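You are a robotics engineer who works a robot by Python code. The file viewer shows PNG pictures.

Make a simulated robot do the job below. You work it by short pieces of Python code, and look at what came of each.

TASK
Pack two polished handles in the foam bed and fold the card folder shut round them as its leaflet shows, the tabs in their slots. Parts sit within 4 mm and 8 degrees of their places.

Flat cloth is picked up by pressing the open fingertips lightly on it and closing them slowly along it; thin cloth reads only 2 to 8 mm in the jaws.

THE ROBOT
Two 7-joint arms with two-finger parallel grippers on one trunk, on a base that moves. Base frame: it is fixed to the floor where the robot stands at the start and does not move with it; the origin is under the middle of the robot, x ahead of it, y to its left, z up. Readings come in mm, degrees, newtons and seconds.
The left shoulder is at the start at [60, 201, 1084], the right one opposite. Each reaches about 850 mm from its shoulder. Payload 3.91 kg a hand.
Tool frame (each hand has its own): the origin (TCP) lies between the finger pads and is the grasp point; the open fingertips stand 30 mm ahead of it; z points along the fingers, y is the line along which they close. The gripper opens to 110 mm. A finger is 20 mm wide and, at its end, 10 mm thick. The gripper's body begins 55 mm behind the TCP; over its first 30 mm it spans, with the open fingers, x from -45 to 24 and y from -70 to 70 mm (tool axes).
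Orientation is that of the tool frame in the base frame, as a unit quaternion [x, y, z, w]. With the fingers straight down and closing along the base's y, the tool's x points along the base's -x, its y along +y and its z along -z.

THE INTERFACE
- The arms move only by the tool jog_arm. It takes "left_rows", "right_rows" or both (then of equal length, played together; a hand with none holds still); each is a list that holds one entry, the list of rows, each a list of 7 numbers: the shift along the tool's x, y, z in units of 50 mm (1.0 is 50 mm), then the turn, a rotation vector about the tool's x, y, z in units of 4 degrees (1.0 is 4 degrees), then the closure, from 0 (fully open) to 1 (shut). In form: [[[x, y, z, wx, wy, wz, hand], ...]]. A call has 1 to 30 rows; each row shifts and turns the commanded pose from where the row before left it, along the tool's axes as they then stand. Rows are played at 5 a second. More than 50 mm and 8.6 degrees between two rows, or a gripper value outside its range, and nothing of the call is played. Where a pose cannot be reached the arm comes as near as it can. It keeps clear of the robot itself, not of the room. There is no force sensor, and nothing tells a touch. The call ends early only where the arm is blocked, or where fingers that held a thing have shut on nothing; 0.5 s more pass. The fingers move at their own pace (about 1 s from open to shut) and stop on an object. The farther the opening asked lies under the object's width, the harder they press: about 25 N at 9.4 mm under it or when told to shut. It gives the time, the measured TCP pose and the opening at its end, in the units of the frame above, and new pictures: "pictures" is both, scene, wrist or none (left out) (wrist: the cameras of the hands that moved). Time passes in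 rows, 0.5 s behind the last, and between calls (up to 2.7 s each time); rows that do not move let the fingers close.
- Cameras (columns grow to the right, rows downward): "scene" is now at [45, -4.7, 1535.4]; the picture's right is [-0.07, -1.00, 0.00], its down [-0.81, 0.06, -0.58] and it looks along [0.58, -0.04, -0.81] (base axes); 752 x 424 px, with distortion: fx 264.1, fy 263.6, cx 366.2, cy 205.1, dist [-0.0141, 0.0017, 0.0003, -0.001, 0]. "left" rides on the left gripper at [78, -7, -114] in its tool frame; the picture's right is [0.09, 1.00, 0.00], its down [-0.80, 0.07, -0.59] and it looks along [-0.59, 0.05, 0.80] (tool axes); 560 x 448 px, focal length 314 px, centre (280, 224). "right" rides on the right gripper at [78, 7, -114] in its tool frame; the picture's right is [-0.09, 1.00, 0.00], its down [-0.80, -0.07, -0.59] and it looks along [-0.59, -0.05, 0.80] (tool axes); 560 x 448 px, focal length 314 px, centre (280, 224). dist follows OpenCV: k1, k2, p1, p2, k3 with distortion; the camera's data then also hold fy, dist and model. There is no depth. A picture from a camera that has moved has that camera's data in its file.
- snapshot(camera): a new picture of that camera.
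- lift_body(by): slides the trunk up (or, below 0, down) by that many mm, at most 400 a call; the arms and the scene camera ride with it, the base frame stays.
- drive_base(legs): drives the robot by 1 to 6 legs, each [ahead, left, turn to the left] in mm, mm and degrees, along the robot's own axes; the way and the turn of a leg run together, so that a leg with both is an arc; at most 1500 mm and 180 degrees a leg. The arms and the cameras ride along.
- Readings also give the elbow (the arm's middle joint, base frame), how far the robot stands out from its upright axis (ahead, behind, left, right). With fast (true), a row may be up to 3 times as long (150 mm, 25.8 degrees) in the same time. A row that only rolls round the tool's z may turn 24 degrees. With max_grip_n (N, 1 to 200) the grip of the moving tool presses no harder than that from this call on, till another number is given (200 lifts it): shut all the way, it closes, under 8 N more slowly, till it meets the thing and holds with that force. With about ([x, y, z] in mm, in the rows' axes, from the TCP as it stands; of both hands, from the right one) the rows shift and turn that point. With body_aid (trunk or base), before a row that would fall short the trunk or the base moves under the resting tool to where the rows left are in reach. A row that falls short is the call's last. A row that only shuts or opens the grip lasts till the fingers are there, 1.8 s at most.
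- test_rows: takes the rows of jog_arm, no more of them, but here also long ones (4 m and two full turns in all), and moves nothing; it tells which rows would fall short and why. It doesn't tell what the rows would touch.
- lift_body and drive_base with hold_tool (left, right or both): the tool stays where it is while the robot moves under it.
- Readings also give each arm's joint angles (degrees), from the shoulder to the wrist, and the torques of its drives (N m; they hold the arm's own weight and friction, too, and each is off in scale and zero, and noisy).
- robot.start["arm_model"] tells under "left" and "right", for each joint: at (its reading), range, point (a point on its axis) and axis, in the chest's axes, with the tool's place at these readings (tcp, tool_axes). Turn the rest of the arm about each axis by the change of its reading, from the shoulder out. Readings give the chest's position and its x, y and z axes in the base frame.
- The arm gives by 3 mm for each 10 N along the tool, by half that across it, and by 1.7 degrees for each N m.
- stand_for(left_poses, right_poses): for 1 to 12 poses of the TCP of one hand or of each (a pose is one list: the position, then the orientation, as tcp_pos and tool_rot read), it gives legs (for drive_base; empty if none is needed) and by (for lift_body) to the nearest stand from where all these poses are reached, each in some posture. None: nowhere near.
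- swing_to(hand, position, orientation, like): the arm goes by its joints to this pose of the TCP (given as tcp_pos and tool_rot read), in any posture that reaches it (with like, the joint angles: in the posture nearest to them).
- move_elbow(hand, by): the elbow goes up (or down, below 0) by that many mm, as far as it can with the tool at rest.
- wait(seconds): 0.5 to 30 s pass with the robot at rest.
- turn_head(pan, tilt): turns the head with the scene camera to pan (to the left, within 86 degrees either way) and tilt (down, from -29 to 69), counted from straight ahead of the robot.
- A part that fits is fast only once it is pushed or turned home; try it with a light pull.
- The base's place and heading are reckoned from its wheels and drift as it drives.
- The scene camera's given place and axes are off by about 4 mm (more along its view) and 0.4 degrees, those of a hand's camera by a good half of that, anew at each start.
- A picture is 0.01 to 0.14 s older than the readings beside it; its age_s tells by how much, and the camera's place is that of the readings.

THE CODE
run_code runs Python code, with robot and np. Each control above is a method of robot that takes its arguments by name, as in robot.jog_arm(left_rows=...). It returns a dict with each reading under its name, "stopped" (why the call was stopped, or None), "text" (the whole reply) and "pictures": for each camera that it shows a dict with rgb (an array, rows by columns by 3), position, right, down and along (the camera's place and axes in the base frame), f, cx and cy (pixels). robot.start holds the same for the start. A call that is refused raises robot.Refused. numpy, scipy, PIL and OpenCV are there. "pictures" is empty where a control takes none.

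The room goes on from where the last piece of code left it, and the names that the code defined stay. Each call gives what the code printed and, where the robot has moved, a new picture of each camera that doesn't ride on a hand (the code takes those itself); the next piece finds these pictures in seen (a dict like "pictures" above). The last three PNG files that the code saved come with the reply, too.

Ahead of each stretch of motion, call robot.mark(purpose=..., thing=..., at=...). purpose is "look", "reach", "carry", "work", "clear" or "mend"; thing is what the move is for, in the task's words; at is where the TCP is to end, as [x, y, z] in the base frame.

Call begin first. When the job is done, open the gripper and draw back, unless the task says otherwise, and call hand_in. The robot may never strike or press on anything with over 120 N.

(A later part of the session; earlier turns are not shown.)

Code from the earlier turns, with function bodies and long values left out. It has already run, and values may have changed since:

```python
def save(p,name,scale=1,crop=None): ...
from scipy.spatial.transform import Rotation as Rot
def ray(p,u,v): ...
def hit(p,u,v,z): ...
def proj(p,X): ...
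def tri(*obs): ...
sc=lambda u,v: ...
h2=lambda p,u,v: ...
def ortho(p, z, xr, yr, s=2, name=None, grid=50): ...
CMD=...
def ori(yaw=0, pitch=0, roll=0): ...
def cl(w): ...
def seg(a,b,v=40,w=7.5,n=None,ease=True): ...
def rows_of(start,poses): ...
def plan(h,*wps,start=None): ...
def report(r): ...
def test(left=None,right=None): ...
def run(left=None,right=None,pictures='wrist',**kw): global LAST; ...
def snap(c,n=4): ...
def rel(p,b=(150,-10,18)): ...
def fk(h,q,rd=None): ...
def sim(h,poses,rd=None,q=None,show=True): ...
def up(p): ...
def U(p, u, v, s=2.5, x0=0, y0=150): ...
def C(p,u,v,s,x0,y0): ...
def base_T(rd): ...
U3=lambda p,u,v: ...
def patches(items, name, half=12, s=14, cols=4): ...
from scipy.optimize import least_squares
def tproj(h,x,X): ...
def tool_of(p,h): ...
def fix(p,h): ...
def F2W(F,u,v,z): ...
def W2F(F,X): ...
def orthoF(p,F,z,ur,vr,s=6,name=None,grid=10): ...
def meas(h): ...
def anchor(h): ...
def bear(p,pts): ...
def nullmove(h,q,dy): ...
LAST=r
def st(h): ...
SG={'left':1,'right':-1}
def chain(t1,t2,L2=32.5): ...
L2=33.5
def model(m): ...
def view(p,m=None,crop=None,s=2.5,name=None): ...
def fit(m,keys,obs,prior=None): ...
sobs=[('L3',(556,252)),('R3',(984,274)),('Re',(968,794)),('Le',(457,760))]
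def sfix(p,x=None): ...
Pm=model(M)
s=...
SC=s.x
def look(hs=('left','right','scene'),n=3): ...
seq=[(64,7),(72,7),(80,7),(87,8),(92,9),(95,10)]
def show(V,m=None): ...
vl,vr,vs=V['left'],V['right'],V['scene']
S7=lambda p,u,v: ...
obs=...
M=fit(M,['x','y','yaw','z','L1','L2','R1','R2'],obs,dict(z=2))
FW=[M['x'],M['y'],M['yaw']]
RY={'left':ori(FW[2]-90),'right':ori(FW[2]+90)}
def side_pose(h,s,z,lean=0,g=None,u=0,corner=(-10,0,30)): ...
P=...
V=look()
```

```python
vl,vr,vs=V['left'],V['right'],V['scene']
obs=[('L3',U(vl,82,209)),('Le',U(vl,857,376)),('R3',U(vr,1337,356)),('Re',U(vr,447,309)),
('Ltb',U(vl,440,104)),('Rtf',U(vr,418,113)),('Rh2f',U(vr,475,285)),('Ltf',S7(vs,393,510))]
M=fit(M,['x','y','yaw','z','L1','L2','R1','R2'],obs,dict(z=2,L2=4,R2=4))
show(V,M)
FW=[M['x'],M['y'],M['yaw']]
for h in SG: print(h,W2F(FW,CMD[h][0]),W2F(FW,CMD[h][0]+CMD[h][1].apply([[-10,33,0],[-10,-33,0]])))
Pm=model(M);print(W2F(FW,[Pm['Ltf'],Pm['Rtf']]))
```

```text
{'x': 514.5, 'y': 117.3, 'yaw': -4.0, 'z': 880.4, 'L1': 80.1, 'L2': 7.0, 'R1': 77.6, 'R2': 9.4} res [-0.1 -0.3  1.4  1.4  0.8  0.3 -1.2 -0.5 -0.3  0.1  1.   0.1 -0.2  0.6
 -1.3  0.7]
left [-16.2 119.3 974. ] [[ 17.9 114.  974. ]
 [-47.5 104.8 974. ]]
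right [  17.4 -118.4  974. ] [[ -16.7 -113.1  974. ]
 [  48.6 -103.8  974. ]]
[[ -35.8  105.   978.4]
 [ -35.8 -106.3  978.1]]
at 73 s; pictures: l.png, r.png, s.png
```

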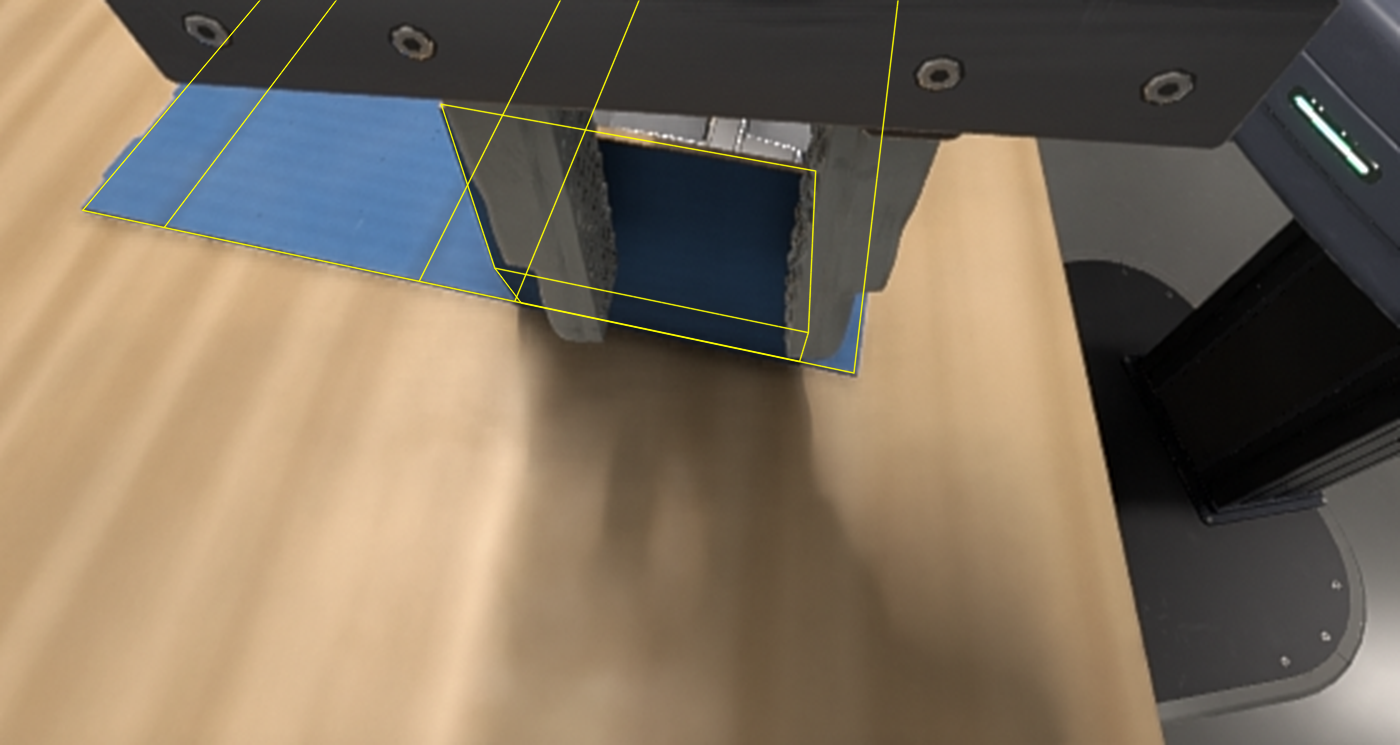

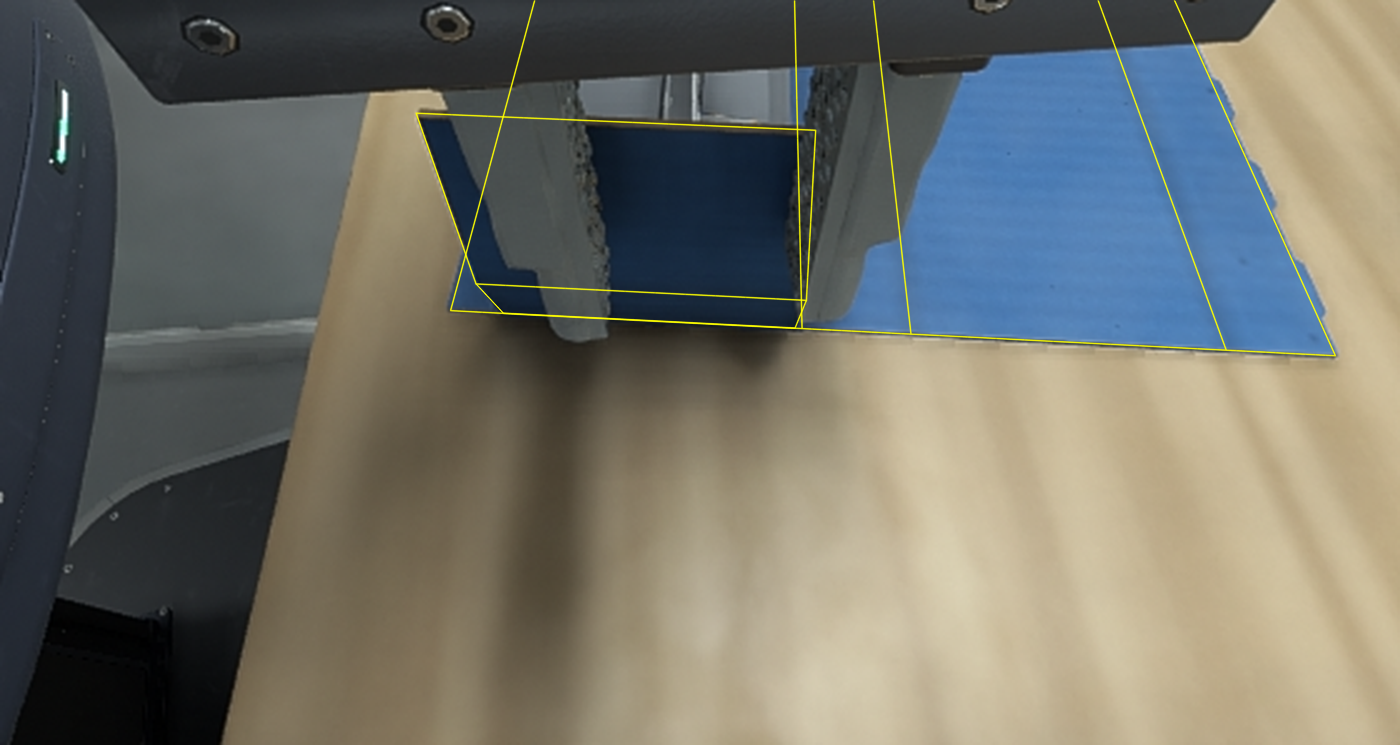

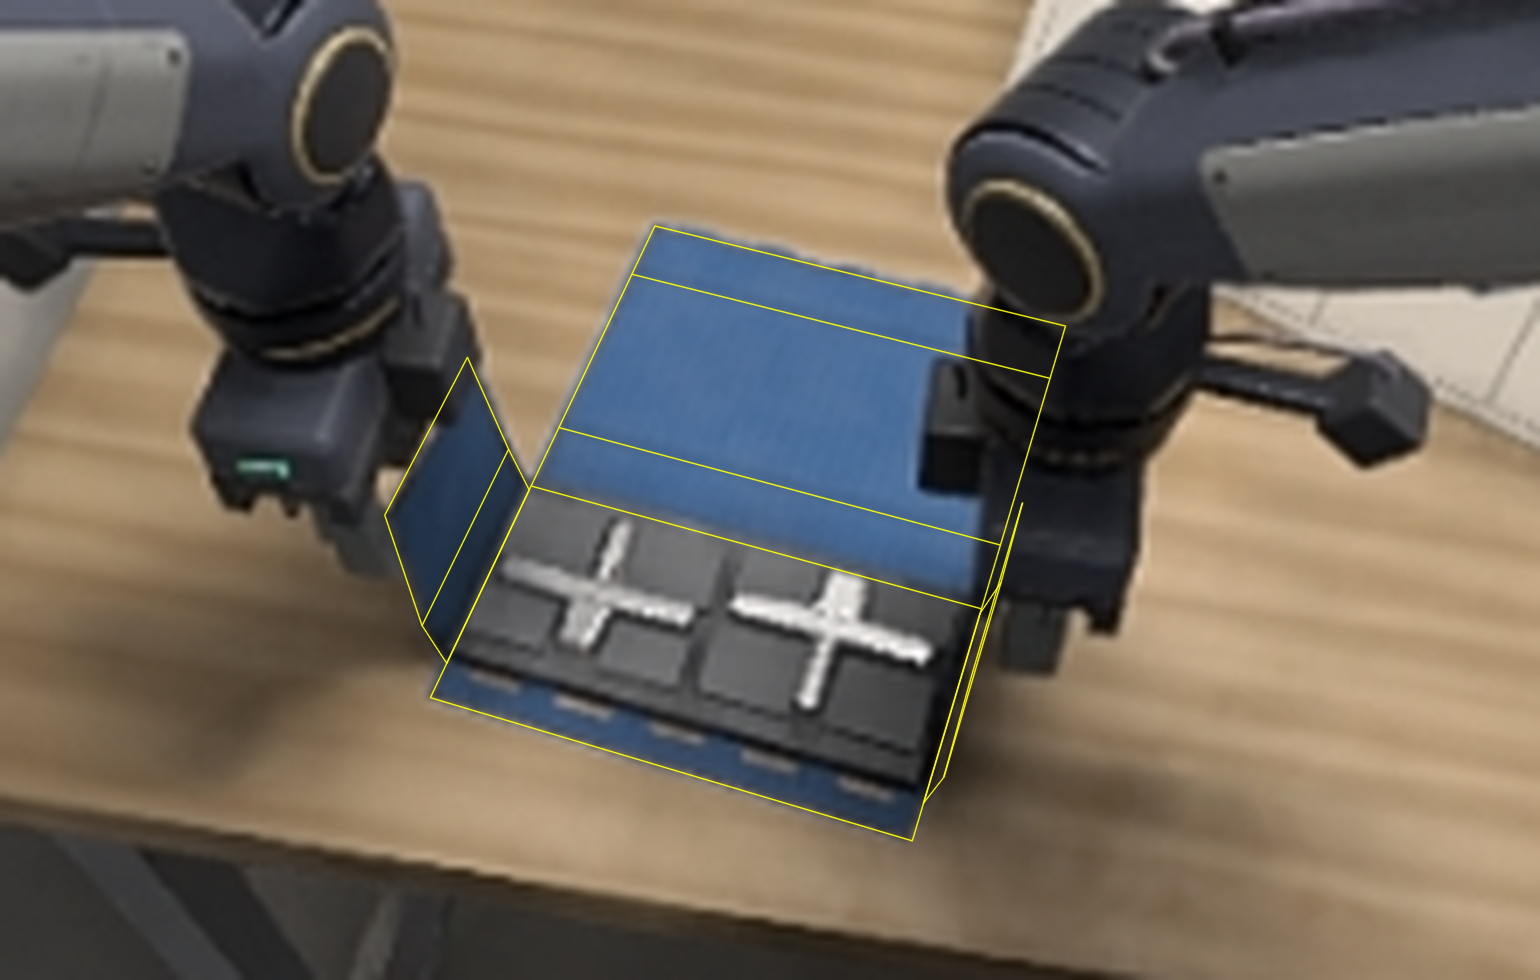

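```python
robot.mark(purpose='mend',thing='end flaps of the card folder',at=F2W(FW,0,150,974).tolist())
RY={'left':ori(FW[2]-90),'right':ori(FW[2]+90)}
P={}
for h in SG:
    a=side_pose(h,140,944,u=-SG[h]*17);b=side_pose(h,143,944,u=0)
    P[h]=plan(h,dict(p=a[0],R=a[1],n=3),dict(p=b[0],n=2))
o=sim('left',P['left'])
r=run(**P)
V=look();show(V,M)
```

```text
left q end [-16.5  30.1  -6.2 104.8 -21.4  51.1 -86.6] elbow [ 284.4  301.4 1374.8] wrist [ 525.2  269.9 1179. ] min wall gap elbow 65
t 74.0 stopped None
left [526.3 270.3 973.4] err [ 1.1  0.4 -0.6] rot [ 0.1 -0.1 -0.2] w 35.6 q [-16.5, 29.9, -6.0, 105.2, -21.8, 50.9, -86.2]
right [503.9 -35.6 974.2] err [ 0.1 -0.2  0.2] rot [-0.  -0.2  0.1] w 36.2 q [-15.7, 17.9, 5.0, 127.1, -29.0, 46.0, -25.3]
at 74 s; pictures: scene, l.png, r.png, s.png
```

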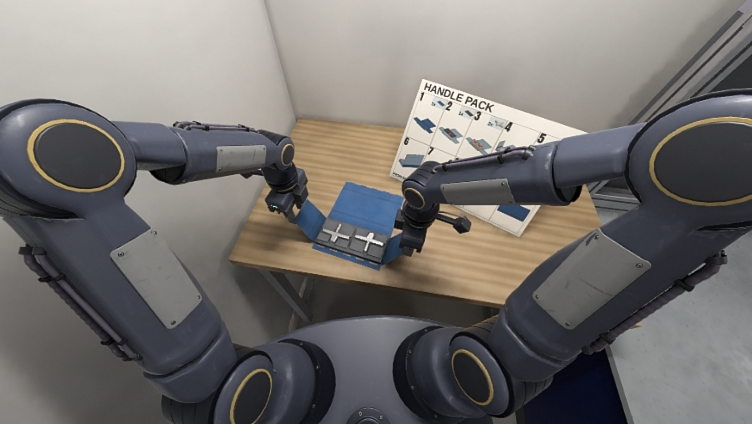

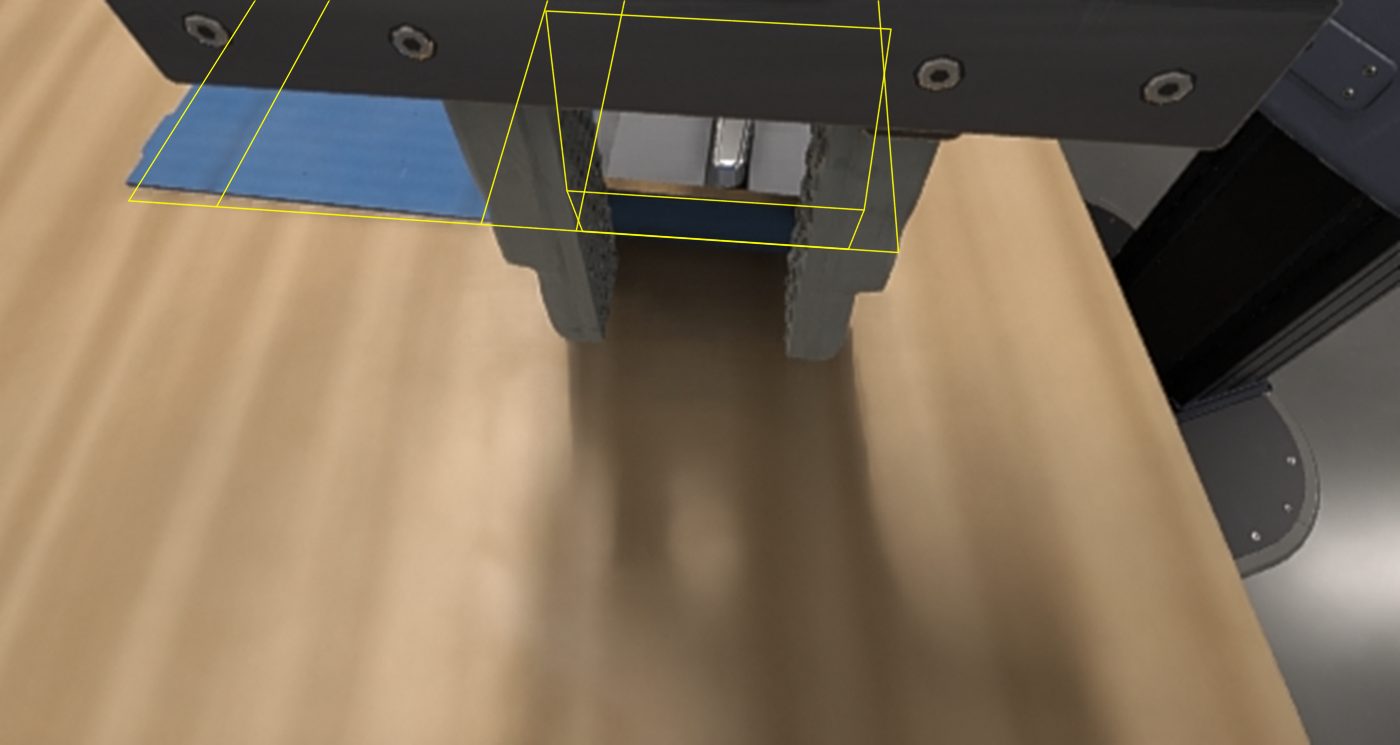

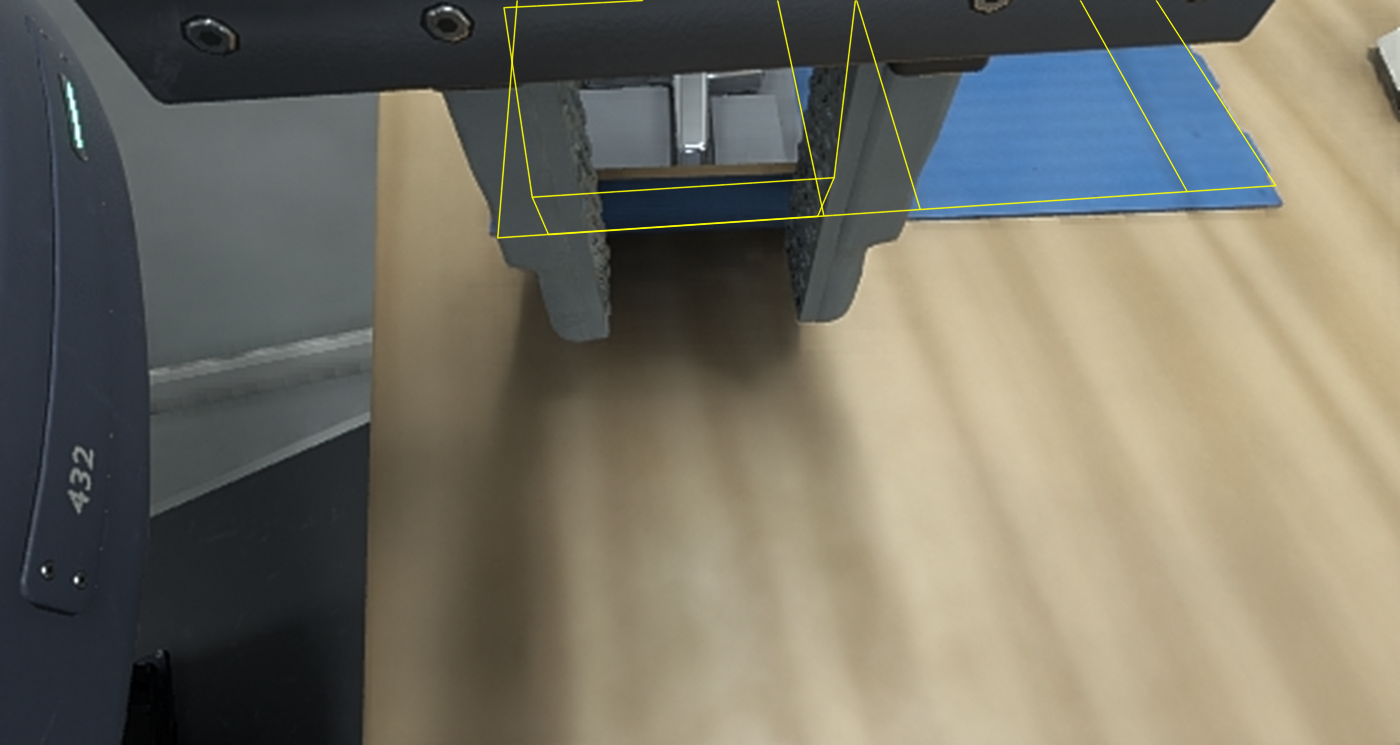

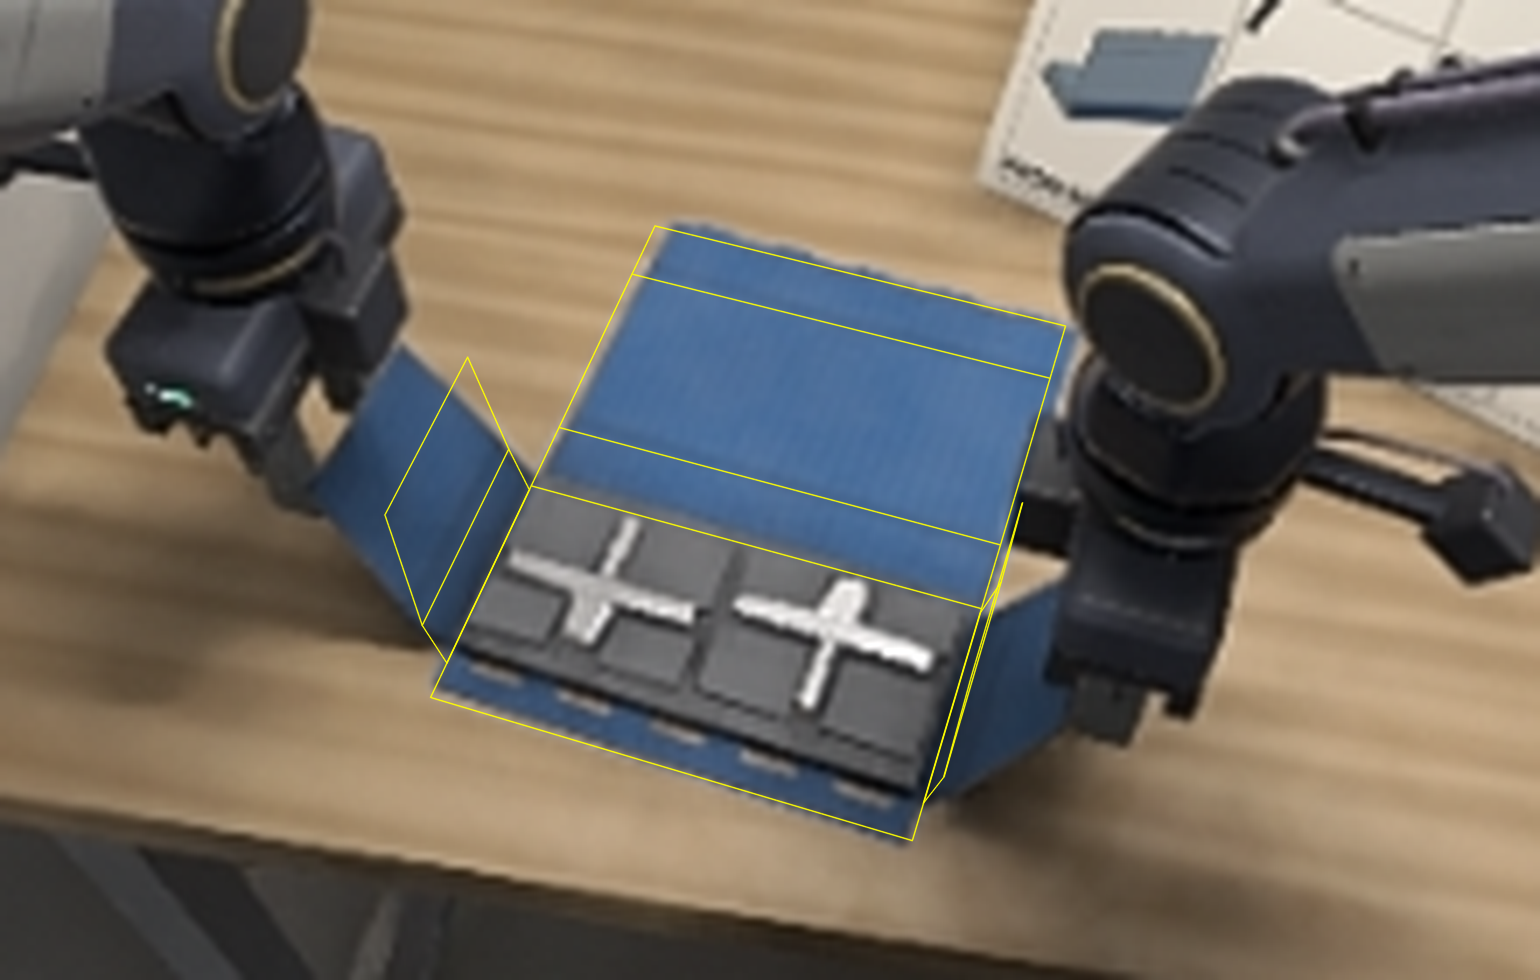

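```python
vl,vr,vs=V['left'],V['right'],V['scene']
obs=[('L3',U(vl,125,184)),('R3',U(vr,1283,205)),('Re',U(vr,489,235)),('Le',S7(vs,430,688)),('Re',S7(vs,906,846)),
('Ltf',S7(vs,309,486)),('Ltb',S7(vs,400,342))]
M.update(L1=60,L2=3,R1=60,R2=3)
M=fit(M,['x','y','yaw','L1','L2'],obs,dict(z=2,L2=2,R2=4))
FW=[M['x'],M['y'],M['yaw']]
def tipangle(p,uv,s):
    best=[]
    for th in np.arange(30,120,.25):
        X=F2W(FW,[-10,10],s*(96.5+98.4*np.cos(np.radians(th))),M['z']+98.4*np.sin(np.radians(th)))
        q=proj(p,X);best.append((abs(np.interp(uv[0],sorted(q[:,0]),q[np.argsort(q[:,0]),1])-uv[1]),th,96.5+98.4*np.cos(np.radians(th))))
    return min(best)
print(tipangle(vl,U(vl,700,193)[1:],1),tipangle(vr,U(vr,700,171)[1:],-1))
for h in SG: print(h,W2F(FW,meas(h)[0]))
view(vs,M,s=7,name='s.png');
```

```text
{'x': 515.8, 'y': 116.4, 'yaw': -6.0, 'L1': 62.2, 'L2': 3.0} res [-0.6  1.   0.8  0.5 -0.9  0.2  0.3 -0.3  0.2 -0.3  0.   0.5 -0.  -0.5]
(np.float64(0.024608464831572974), np.float64(62.25), np.float64(142.316468799991)) (np.float64(0.31431144968328795), np.float64(62.5), np.float64(141.93606354232733))
left [ -6.3 153.9 973.8]
right [   3.7 -152.5  974. ]
at 74 s; pictures: s.png
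```

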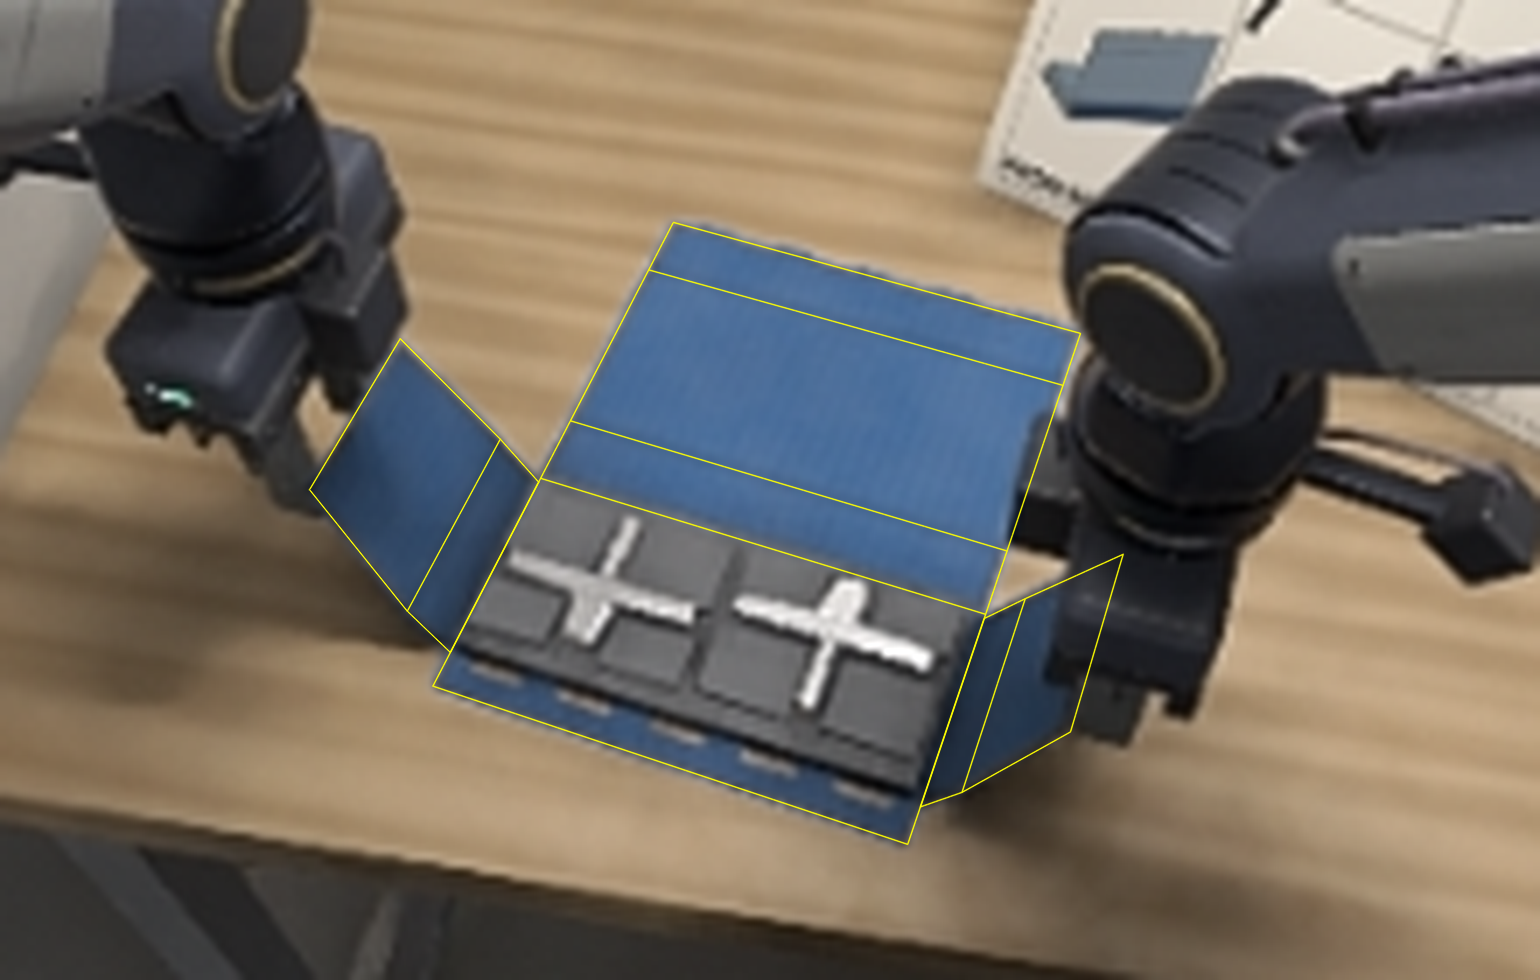

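```python
RY={'left':ori(FW[2]-90),'right':ori(FW[2]+90)}
WH=96
def Hpose(s,z,u=-22,pitch=40,w=None,F=None):
    # lowest corner of the left finger's pad at (u,s,z)
    F=F or FW;w=w or WH;R=ori(F[2],pitch)
    return [F2W(F,u,s,z)-R.apply([10,w/2,30]),R,cl(w)]
D=lambda P,**k:dict(p=P[0],R=P[1],g=P[2],**k)
pl=plan('left',dict(p=CMD['left'][0]+[0,15,45],n=3),D(Hpose(178,985)),D(Hpose(178,935)),D(Hpose(96,955)),D(Hpose(48,911)))
print(len(pl));o=sim('left',pl);print(np.array([q for q,_,_ in o])[::3]);t=test(left=pl[:30])
for dz in (-100,-150,-200):
    rd=dict(LAST);rd['chest position']=list(np.array(LAST['chest position'])+[0,0,dz])
    q0=sim('left',[[CMD['left'][0]+[0,0,dz*(1-k/10)],CMD['left'][1],0] for k in range(1,11)],rd)[-1][0]
    o=sim('left',pl,rd,q0);print(np.array([q for q,_,_ in o])[::4])
```

```text
28
left q end [-58.3  36.9 -25.8 141.5  20.4 -24.5 -10.3] elbow [ 269.2  165.5 1396.8] wrist [ 351.3  133.7 1097.4] min wall gap elbow 48
[[-16.2  28.6  -5.8 103.8 -21.2  53.5 -87.4]
 [-15.7  24.7  -5.6 102.  -19.1  57.8 -87.7]
 [-14.8  21.4  -6.7 106.3 -14.1  51.  -79.5]
 [-14.3  17.1  -8.3 113.1  -8.1  40.5 -68.4]
 [-15.4  12.8 -10.6 121.4  -3.   27.2 -55.2]
 [-20.4   9.9 -15.2 129.3  -2.1  13.5 -38.4]
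 [-37.4   9.8 -31.2 134.9  -5.7   2.5 -19.7]
 [-23.2  19.5 -20.4 138.6  -9.7 -13.1 -14.3]
 [-59.5  23.2 -37.2 141.   17.  -12.2 -19.5]
 [-58.3  36.9 -25.8 141.5  20.4 -24.5 -10.3]]
every row is in reach
left q end [-19.6  21.5  -4.   96.7 -19.2  68.5 -88. ] elbow [ 236.5  300.3 1293.3] wrist [ 525.2  269.9 1179. ] min wall gap elbow 63
left q end [-36.4  12.4   6.  136.2 -82.6  25.5  86.9] elbow [ 179.6  286.3 1308.6] wrist [ 351.3  133.7 1097.4] min wall gap elbow 41
[[-19.6  20.7  -4.   95.1 -18.9  70.9 -88.8]
 [-19.2  17.2  -4.5  92.7 -16.1  73.7 -85.7]
 [-18.9  11.1  -6.4 100.3 -10.   62.9 -69.5]
 [-20.1   3.4  -8.  111.3  -7.3  47.3 -46.8]
 [-21.3  -2.6  -6.6 121.5 -14.8  32.5 -16.3]
 [-18.8  -2.4  -3.5 129.2 -29.3  20.8   9.4]
 [-28.7   1.8   5.3 132.4 -54.5  25.1  49.7]]
left q end [-21.3  19.1  -3.2  90.7 -18.4  77.3 -88.5] elbow [ 222.3  299.1 1247.5] wrist [ 525.2  269.9 1179. ] min wall gap elbow 63
left q end [-29.3   5.5  16.3 131.  -60.   31.6  64.1] elbow [ 142.3  303.3 1255.2] wrist [ 351.3  133.7 1097.4] min wall gap elbow 39
[[-21.3  18.6  -3.2  88.7 -18.3  79.7 -89.3]
 [-21.   15.9  -3.8  85.5 -15.7  82.6 -85.7]
 [-20.9   9.5  -5.6  93.3 -10.   72.  -68.3]
 [-22.    1.2  -6.6 104.4  -8.1  56.7 -44.3]
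 [-22.3  -5.5  -3.8 114.6 -14.5  42.7 -14.9]
 [-19.8  -6.6  -0.6 122.9 -23.7  31.8   5.4]
 [-24.6  -3.   12.2 126.  -39.7  34.   35.5]]
left q end [-22.9  17.9  -2.4  83.4 -18.   86.2 -89. ] elbow [ 215.1  297.2 1199.7] wrist [ 525.2  269.9 1179. ] min wall gap elbow 63
left q end [-29.3   0.7  18.4 124.5 -45.8  38.9  49.7] elbow [ 115.   308.5 1202. ] wrist [ 351.3  133.7 1097.4] min wall gap elbow 36
[[-22.9  17.7  -2.4  81.  -18.   88.6 -89.8]
 [-22.7  15.8  -3.1  76.9 -15.6  91.6 -85.8]
 [-22.8   9.1  -4.9  84.9 -10.   81.  -67.2]
 [-24.    0.5  -5.5  96.3  -8.5  65.9 -42.3]
 [-24.4  -6.6  -2.4 106.7 -14.4  52.3 -13.6]
 [-22.4  -8.9   0.4 115.5 -21.4  41.9   4.4]
 [-26.4  -5.6  12.9 118.5 -32.5  43.3  28.4]]
at 74 s; pictures: scene
```

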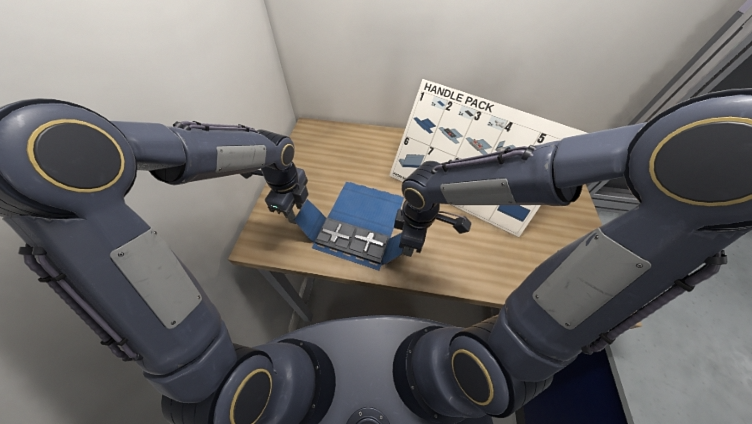

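```python
robot.mark(purpose='reach',thing='end flaps of the card folder',at=Hpose(178,935)[0].tolist())
r=robot.lift_body(by=-150,hold_tool='both');LAST=r;report(r);print(r['left_elbow'],r['chest position'])
anchor('left');anchor('right')
pl=plan('left',dict(p=CMD['left'][0]+[0,22,38],n=3,g=cl(WH)),D(Hpose(180,980),w=8.3))
a=side_pose('right',175,938,u=0,g=cl(36));b=side_pose('right',180,930,u=20,g=cl(12))
pr=plan('right',D(a,n=4),D(b,n=4))
o=sim('left',pl);o=sim('right',pr);t=test(left=pl,right=pr+[pr[-1]]*(len(pl)-len(pr)))
for p,R,g in pl[::2]: print(W2F(FW,p+R.apply([[10,48,30],[10,-48,30]])).ravel())
```

```text
t 77.0 stopped None
left [526.9 270.8 975.3] err [1.7 0.9 1.3] rot [ 0.1 -0.2 -0.2] w 35.6 q [-22.3, 18.8, -4.1, 91.0, -18.3, 77.0, -88.7]
right [503.4 -35.6 974.7] err [-0.4 -0.2  0.7] rot [0.  0.  0.1] w 36.2 q [-19.6, 3.6, 10.2, 111.1, -18.6, 76.3, -32.2]
[220.5, 299.6, 1249.7] [151.8, -9.5, 932.8]
left q end [-21.4  -7.7  -0.9 119.8 -22.5  36.    4.6] elbow [  65.9  310.9 1242.2] wrist [ 365.   265.  1166.4] min wall gap elbow 38
right q end [-15.4   0.7   6.2 113.8 -19.5  74.1 -37.7] elbow [ 308.8 -291.6 1250.7] wrist [ 516.   -74.6 1165. ] min wall gap elbow 655
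every row is in reach
[ 40.8 171.5 956.8 -55.2 168.5 956.4]
[ 39.2 186.9 983.5 -56.8 183.9 983.2]
[ 36.5 187.9 984.9 -58.1 172.  980.2]
[ 31.3 189.2 986.3 -57.9 155.3 976.8]
[ 23.4 190.3 987.1 -54.8 136.2 974.1]
[ 13.  190.3 986.8 -48.5 117.9 973.1]
[  1.3 188.6 985.4 -40.1 102.7 974. ]
[ -9.9 185.4 983.2 -31.5  92.1 976.3]
[-18.8 181.6 980.9 -24.5  85.8 978.9]
at 77 s; pictures: scene
```

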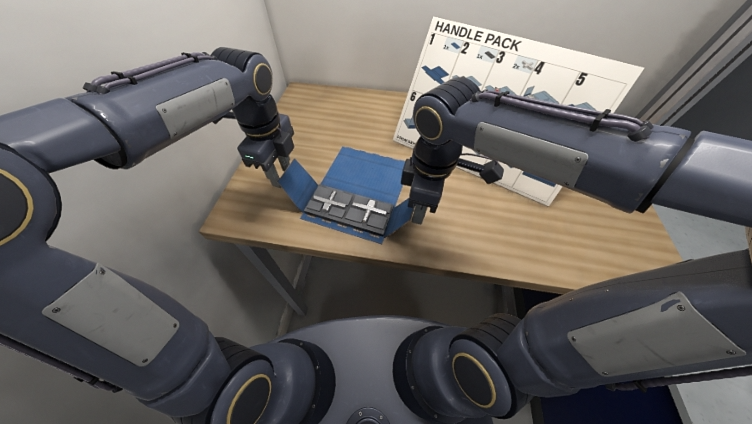

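```python
pl[0][2]=cl(36)
r=run(left=pl,right=pr);print(r['left_elbow'])
V=look()
M.update(L1=55,L2=0,R1=55,R2=0)
SCROP=(230,110,480,270)
def show(V,m=None):
    if 'left' in V: view(V['left'],m,name='l.png')
    if 'right' in V: view(V['right'],m,name='r.png')
    if 'scene' in V: view(V['scene'],m,crop=SCROP,s=6,name='s.png')
S6=lambda p,u,v:C(p,u,v,6,*SCROP[:2])
show(V,M)
```

```text
t 80.9 stopped None
left [ 494.8  250.2 1009. ] err [-1.3 -1.  -0.4] rot [0.1 0.3 0. ] w 96.0 q [-20.6, -7.6, 0.1, 119.9, -22.8, 36.2, 5.2]
right [515.5 -73.5 959.6] err [-0.4  1.1 -0.4] rot [-0.3  0.2 -0. ] w 12.0 q [-15.4, 0.8, 6.2, 114.0, -19.6, 73.9, -37.5]
[65.9, 310.2, 1243.5]
at 81 s; pictures: scene, l.png, r.png, s.png
```

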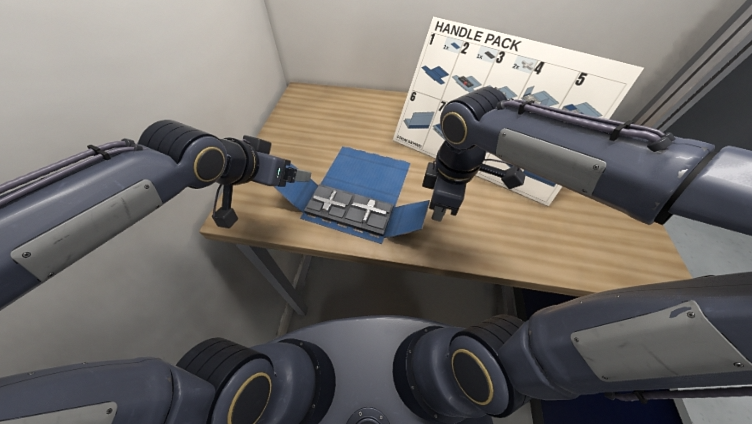

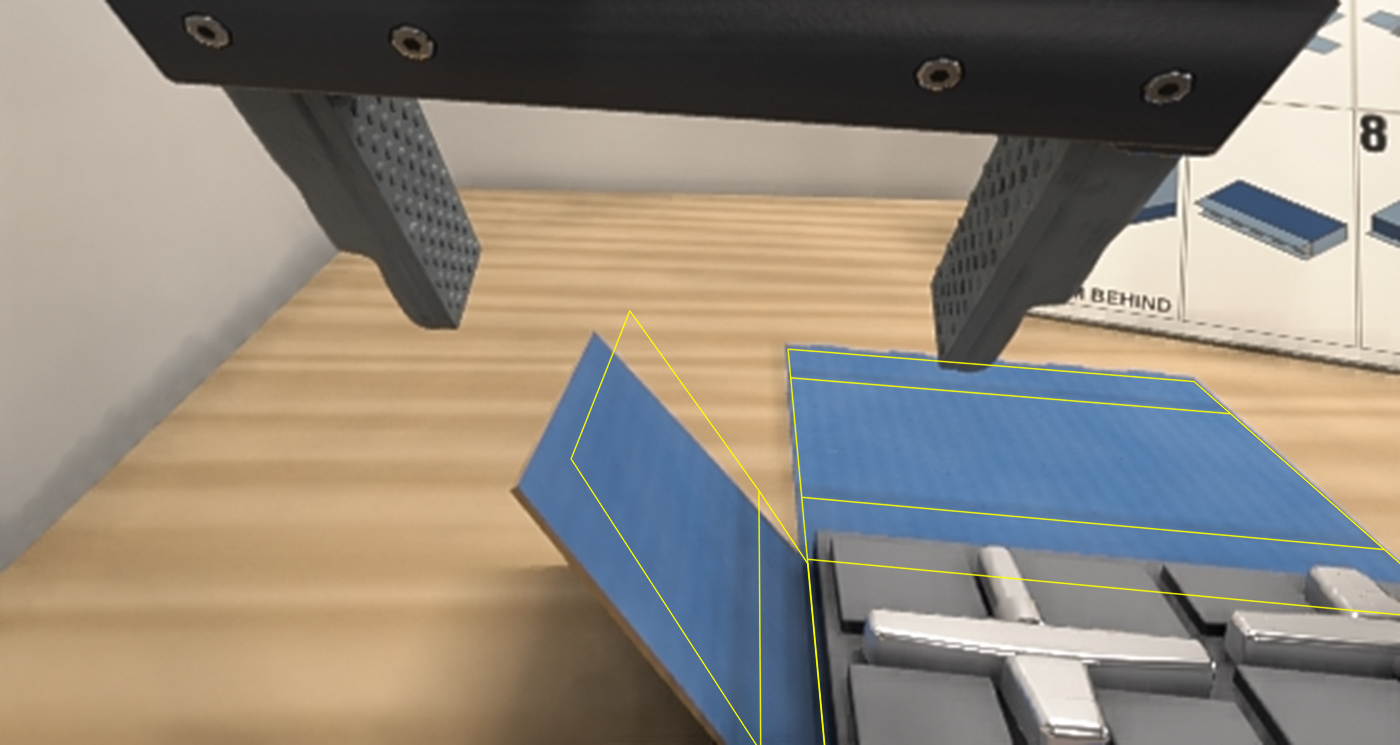

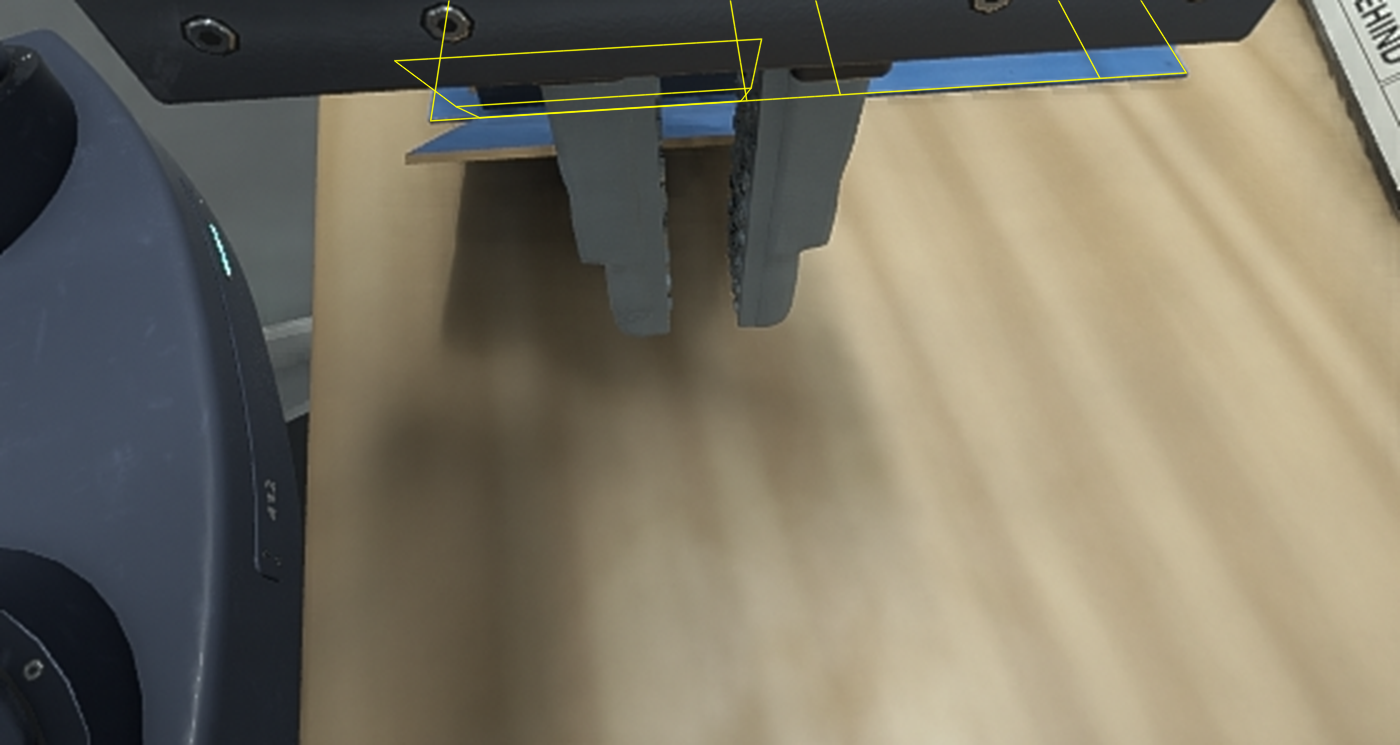

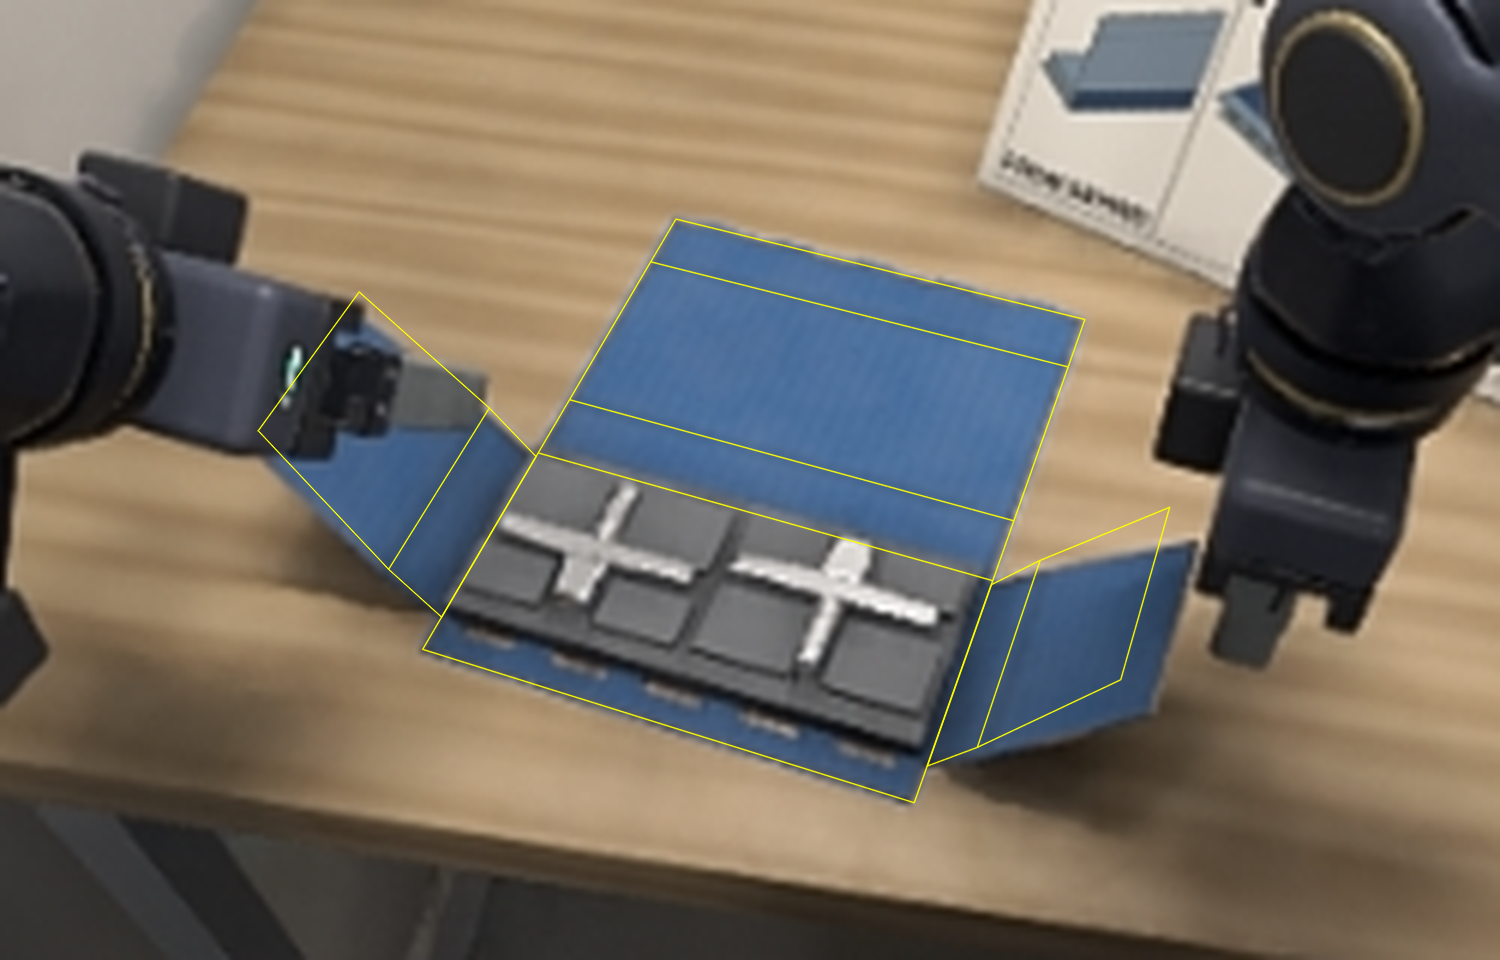

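```python
vl,vr,vs=V['left'],V['right'],V['scene']
obs=[('L3',U(vl,785,346)),('R3',U(vl,1196,379)),('R3',U(vr,1188,75)),('Re',U(vr,428,121)),('Ltf',U(vl,514,490)),('Ltb',U(vl,593,332)),('Rtf',U(vr,406,159)),('Rtb',S6(vs,1197,540))]
M=fit(M,['x','y','yaw','L1','R1'],obs);FW=[M['x'],M['y'],M['yaw']]
RY={'left':ori(FW[2]-90),'right':ori(FW[2]+90)}
def onflap(t1,t2,L):
    a,b=np.radians(t1),np.radians(t1+t2)
    return np.array([96.5+29*np.cos(a)+L*np.cos(b)+np.sin(b),880.7+29*np.sin(a)+L*np.sin(b)-np.cos(b)])
def Hflap(t1,t2,L=49):
    c=onflap(t1,t2,69.5)-[0,69.5-L] if t1+t2<90 else onflap(t1,t2,L)
    return Hpose(*c)
def Oflap(t1,t2,lean,L=43):
    if t1+t2<90: return side_pose('right',*(onflap(t1,t2,69.5)-[0,69.5-L]),u=20)
    if t1+t2<180-lean: return side_pose('right',*onflap(t1,t2,L),lean,u=20)
    return side_pose('right',*onflap(t1,t2,L-20),lean,u=20,corner=(10,0,30))
a=Hpose(172,931);b=side_pose('right',175,919,u=20)
pl=plan('left',D(a,n=4));pr=plan('right',D(b,n=4))
for (l1,r1,t2) in [(48,43,0),(55,52,2),(63,61,3),(71,70,5),(79,79,6),(86,86,7),(91,91,8)]:
    pl.append(Hflap(l1,t2));pr.append(Oflap(r1,t2,0))
nB=len(pl)
for t1,t2,le in [(93,14,2),(94,22,6),(94,31,10),(94,40,15),(93,50,20),(93,60,25),(92,70,30),(91,79,33),(91,86,35),(91,89.5,35)]:
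    pl.append(pl[-1]);pr.append(Oflap(t1,t2,le))
o=sim('left',pl);o=sim('right',pr);t=test(left=pl,right=pr)
```

```text
{'x': 516.4, 'y': 116.6, 'yaw': -6.2, 'L1': 47.1, 'R1': 43.7} res [-1.3 -0.8  0.8 -0.7  0.3  0.7 -1.3  0.7 -0.7  0.3  0.6 -0.8  0.7  0.1
  1.3  0.1]
left q end [-25.7  -2.5  12.7 125.2 -40.   35.   36.8] elbow [  95.4  311.4 1248.2] wrist [ 356.4  175.4 1144.7] min wall gap elbow 39
right q end [ -8.1   3.5   8.7 121.5  11.5  38.9 -59.7] elbow [ 323.1 -284.9 1250.8] wrist [ 515.   -84.  1108.7] min wall gap elbow 618
every row is in reach
at 81 s; pictures: scene
```

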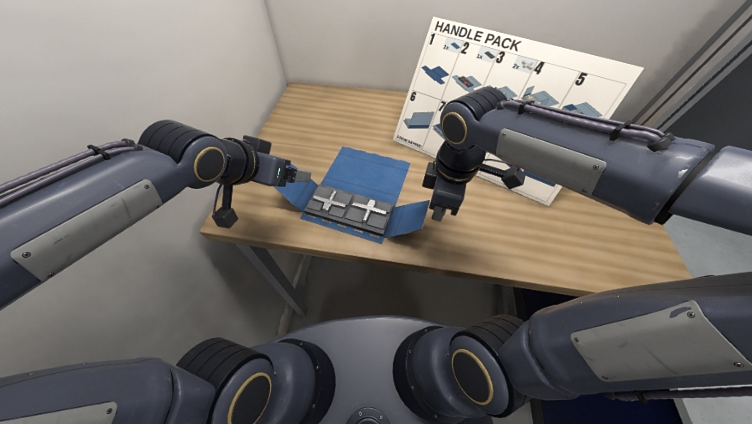

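```python
robot.mark(purpose='work',thing='end walls of the card folder',at=pr[nB-1][0].tolist())
r=run(left=pl[:nB],right=pr[:nB])
V=look();M.update(L1=91,L2=8,R1=91,R2=8);show(V,M)
```

```text
t 83.4 stopped None
left [487.9 160.6 987.2] err [ 0.5 -0.6 -0.5] rot [0.1 0.4 0.3] w 96.1 q [-25.4, -2.2, 13.5, 125.2, -40.6, 35.6, 37.7]
right [525.8  14.6 980.4] err [ 0.2 -0.1 -1.9] rot [-0.4  0.1  0.2] w 12.0 q [-22.4, 13.0, 11.3, 101.7, -19.7, 78.0, -26.0]
at 83 s; pictures: scene, l.png, r.png, s.png
```

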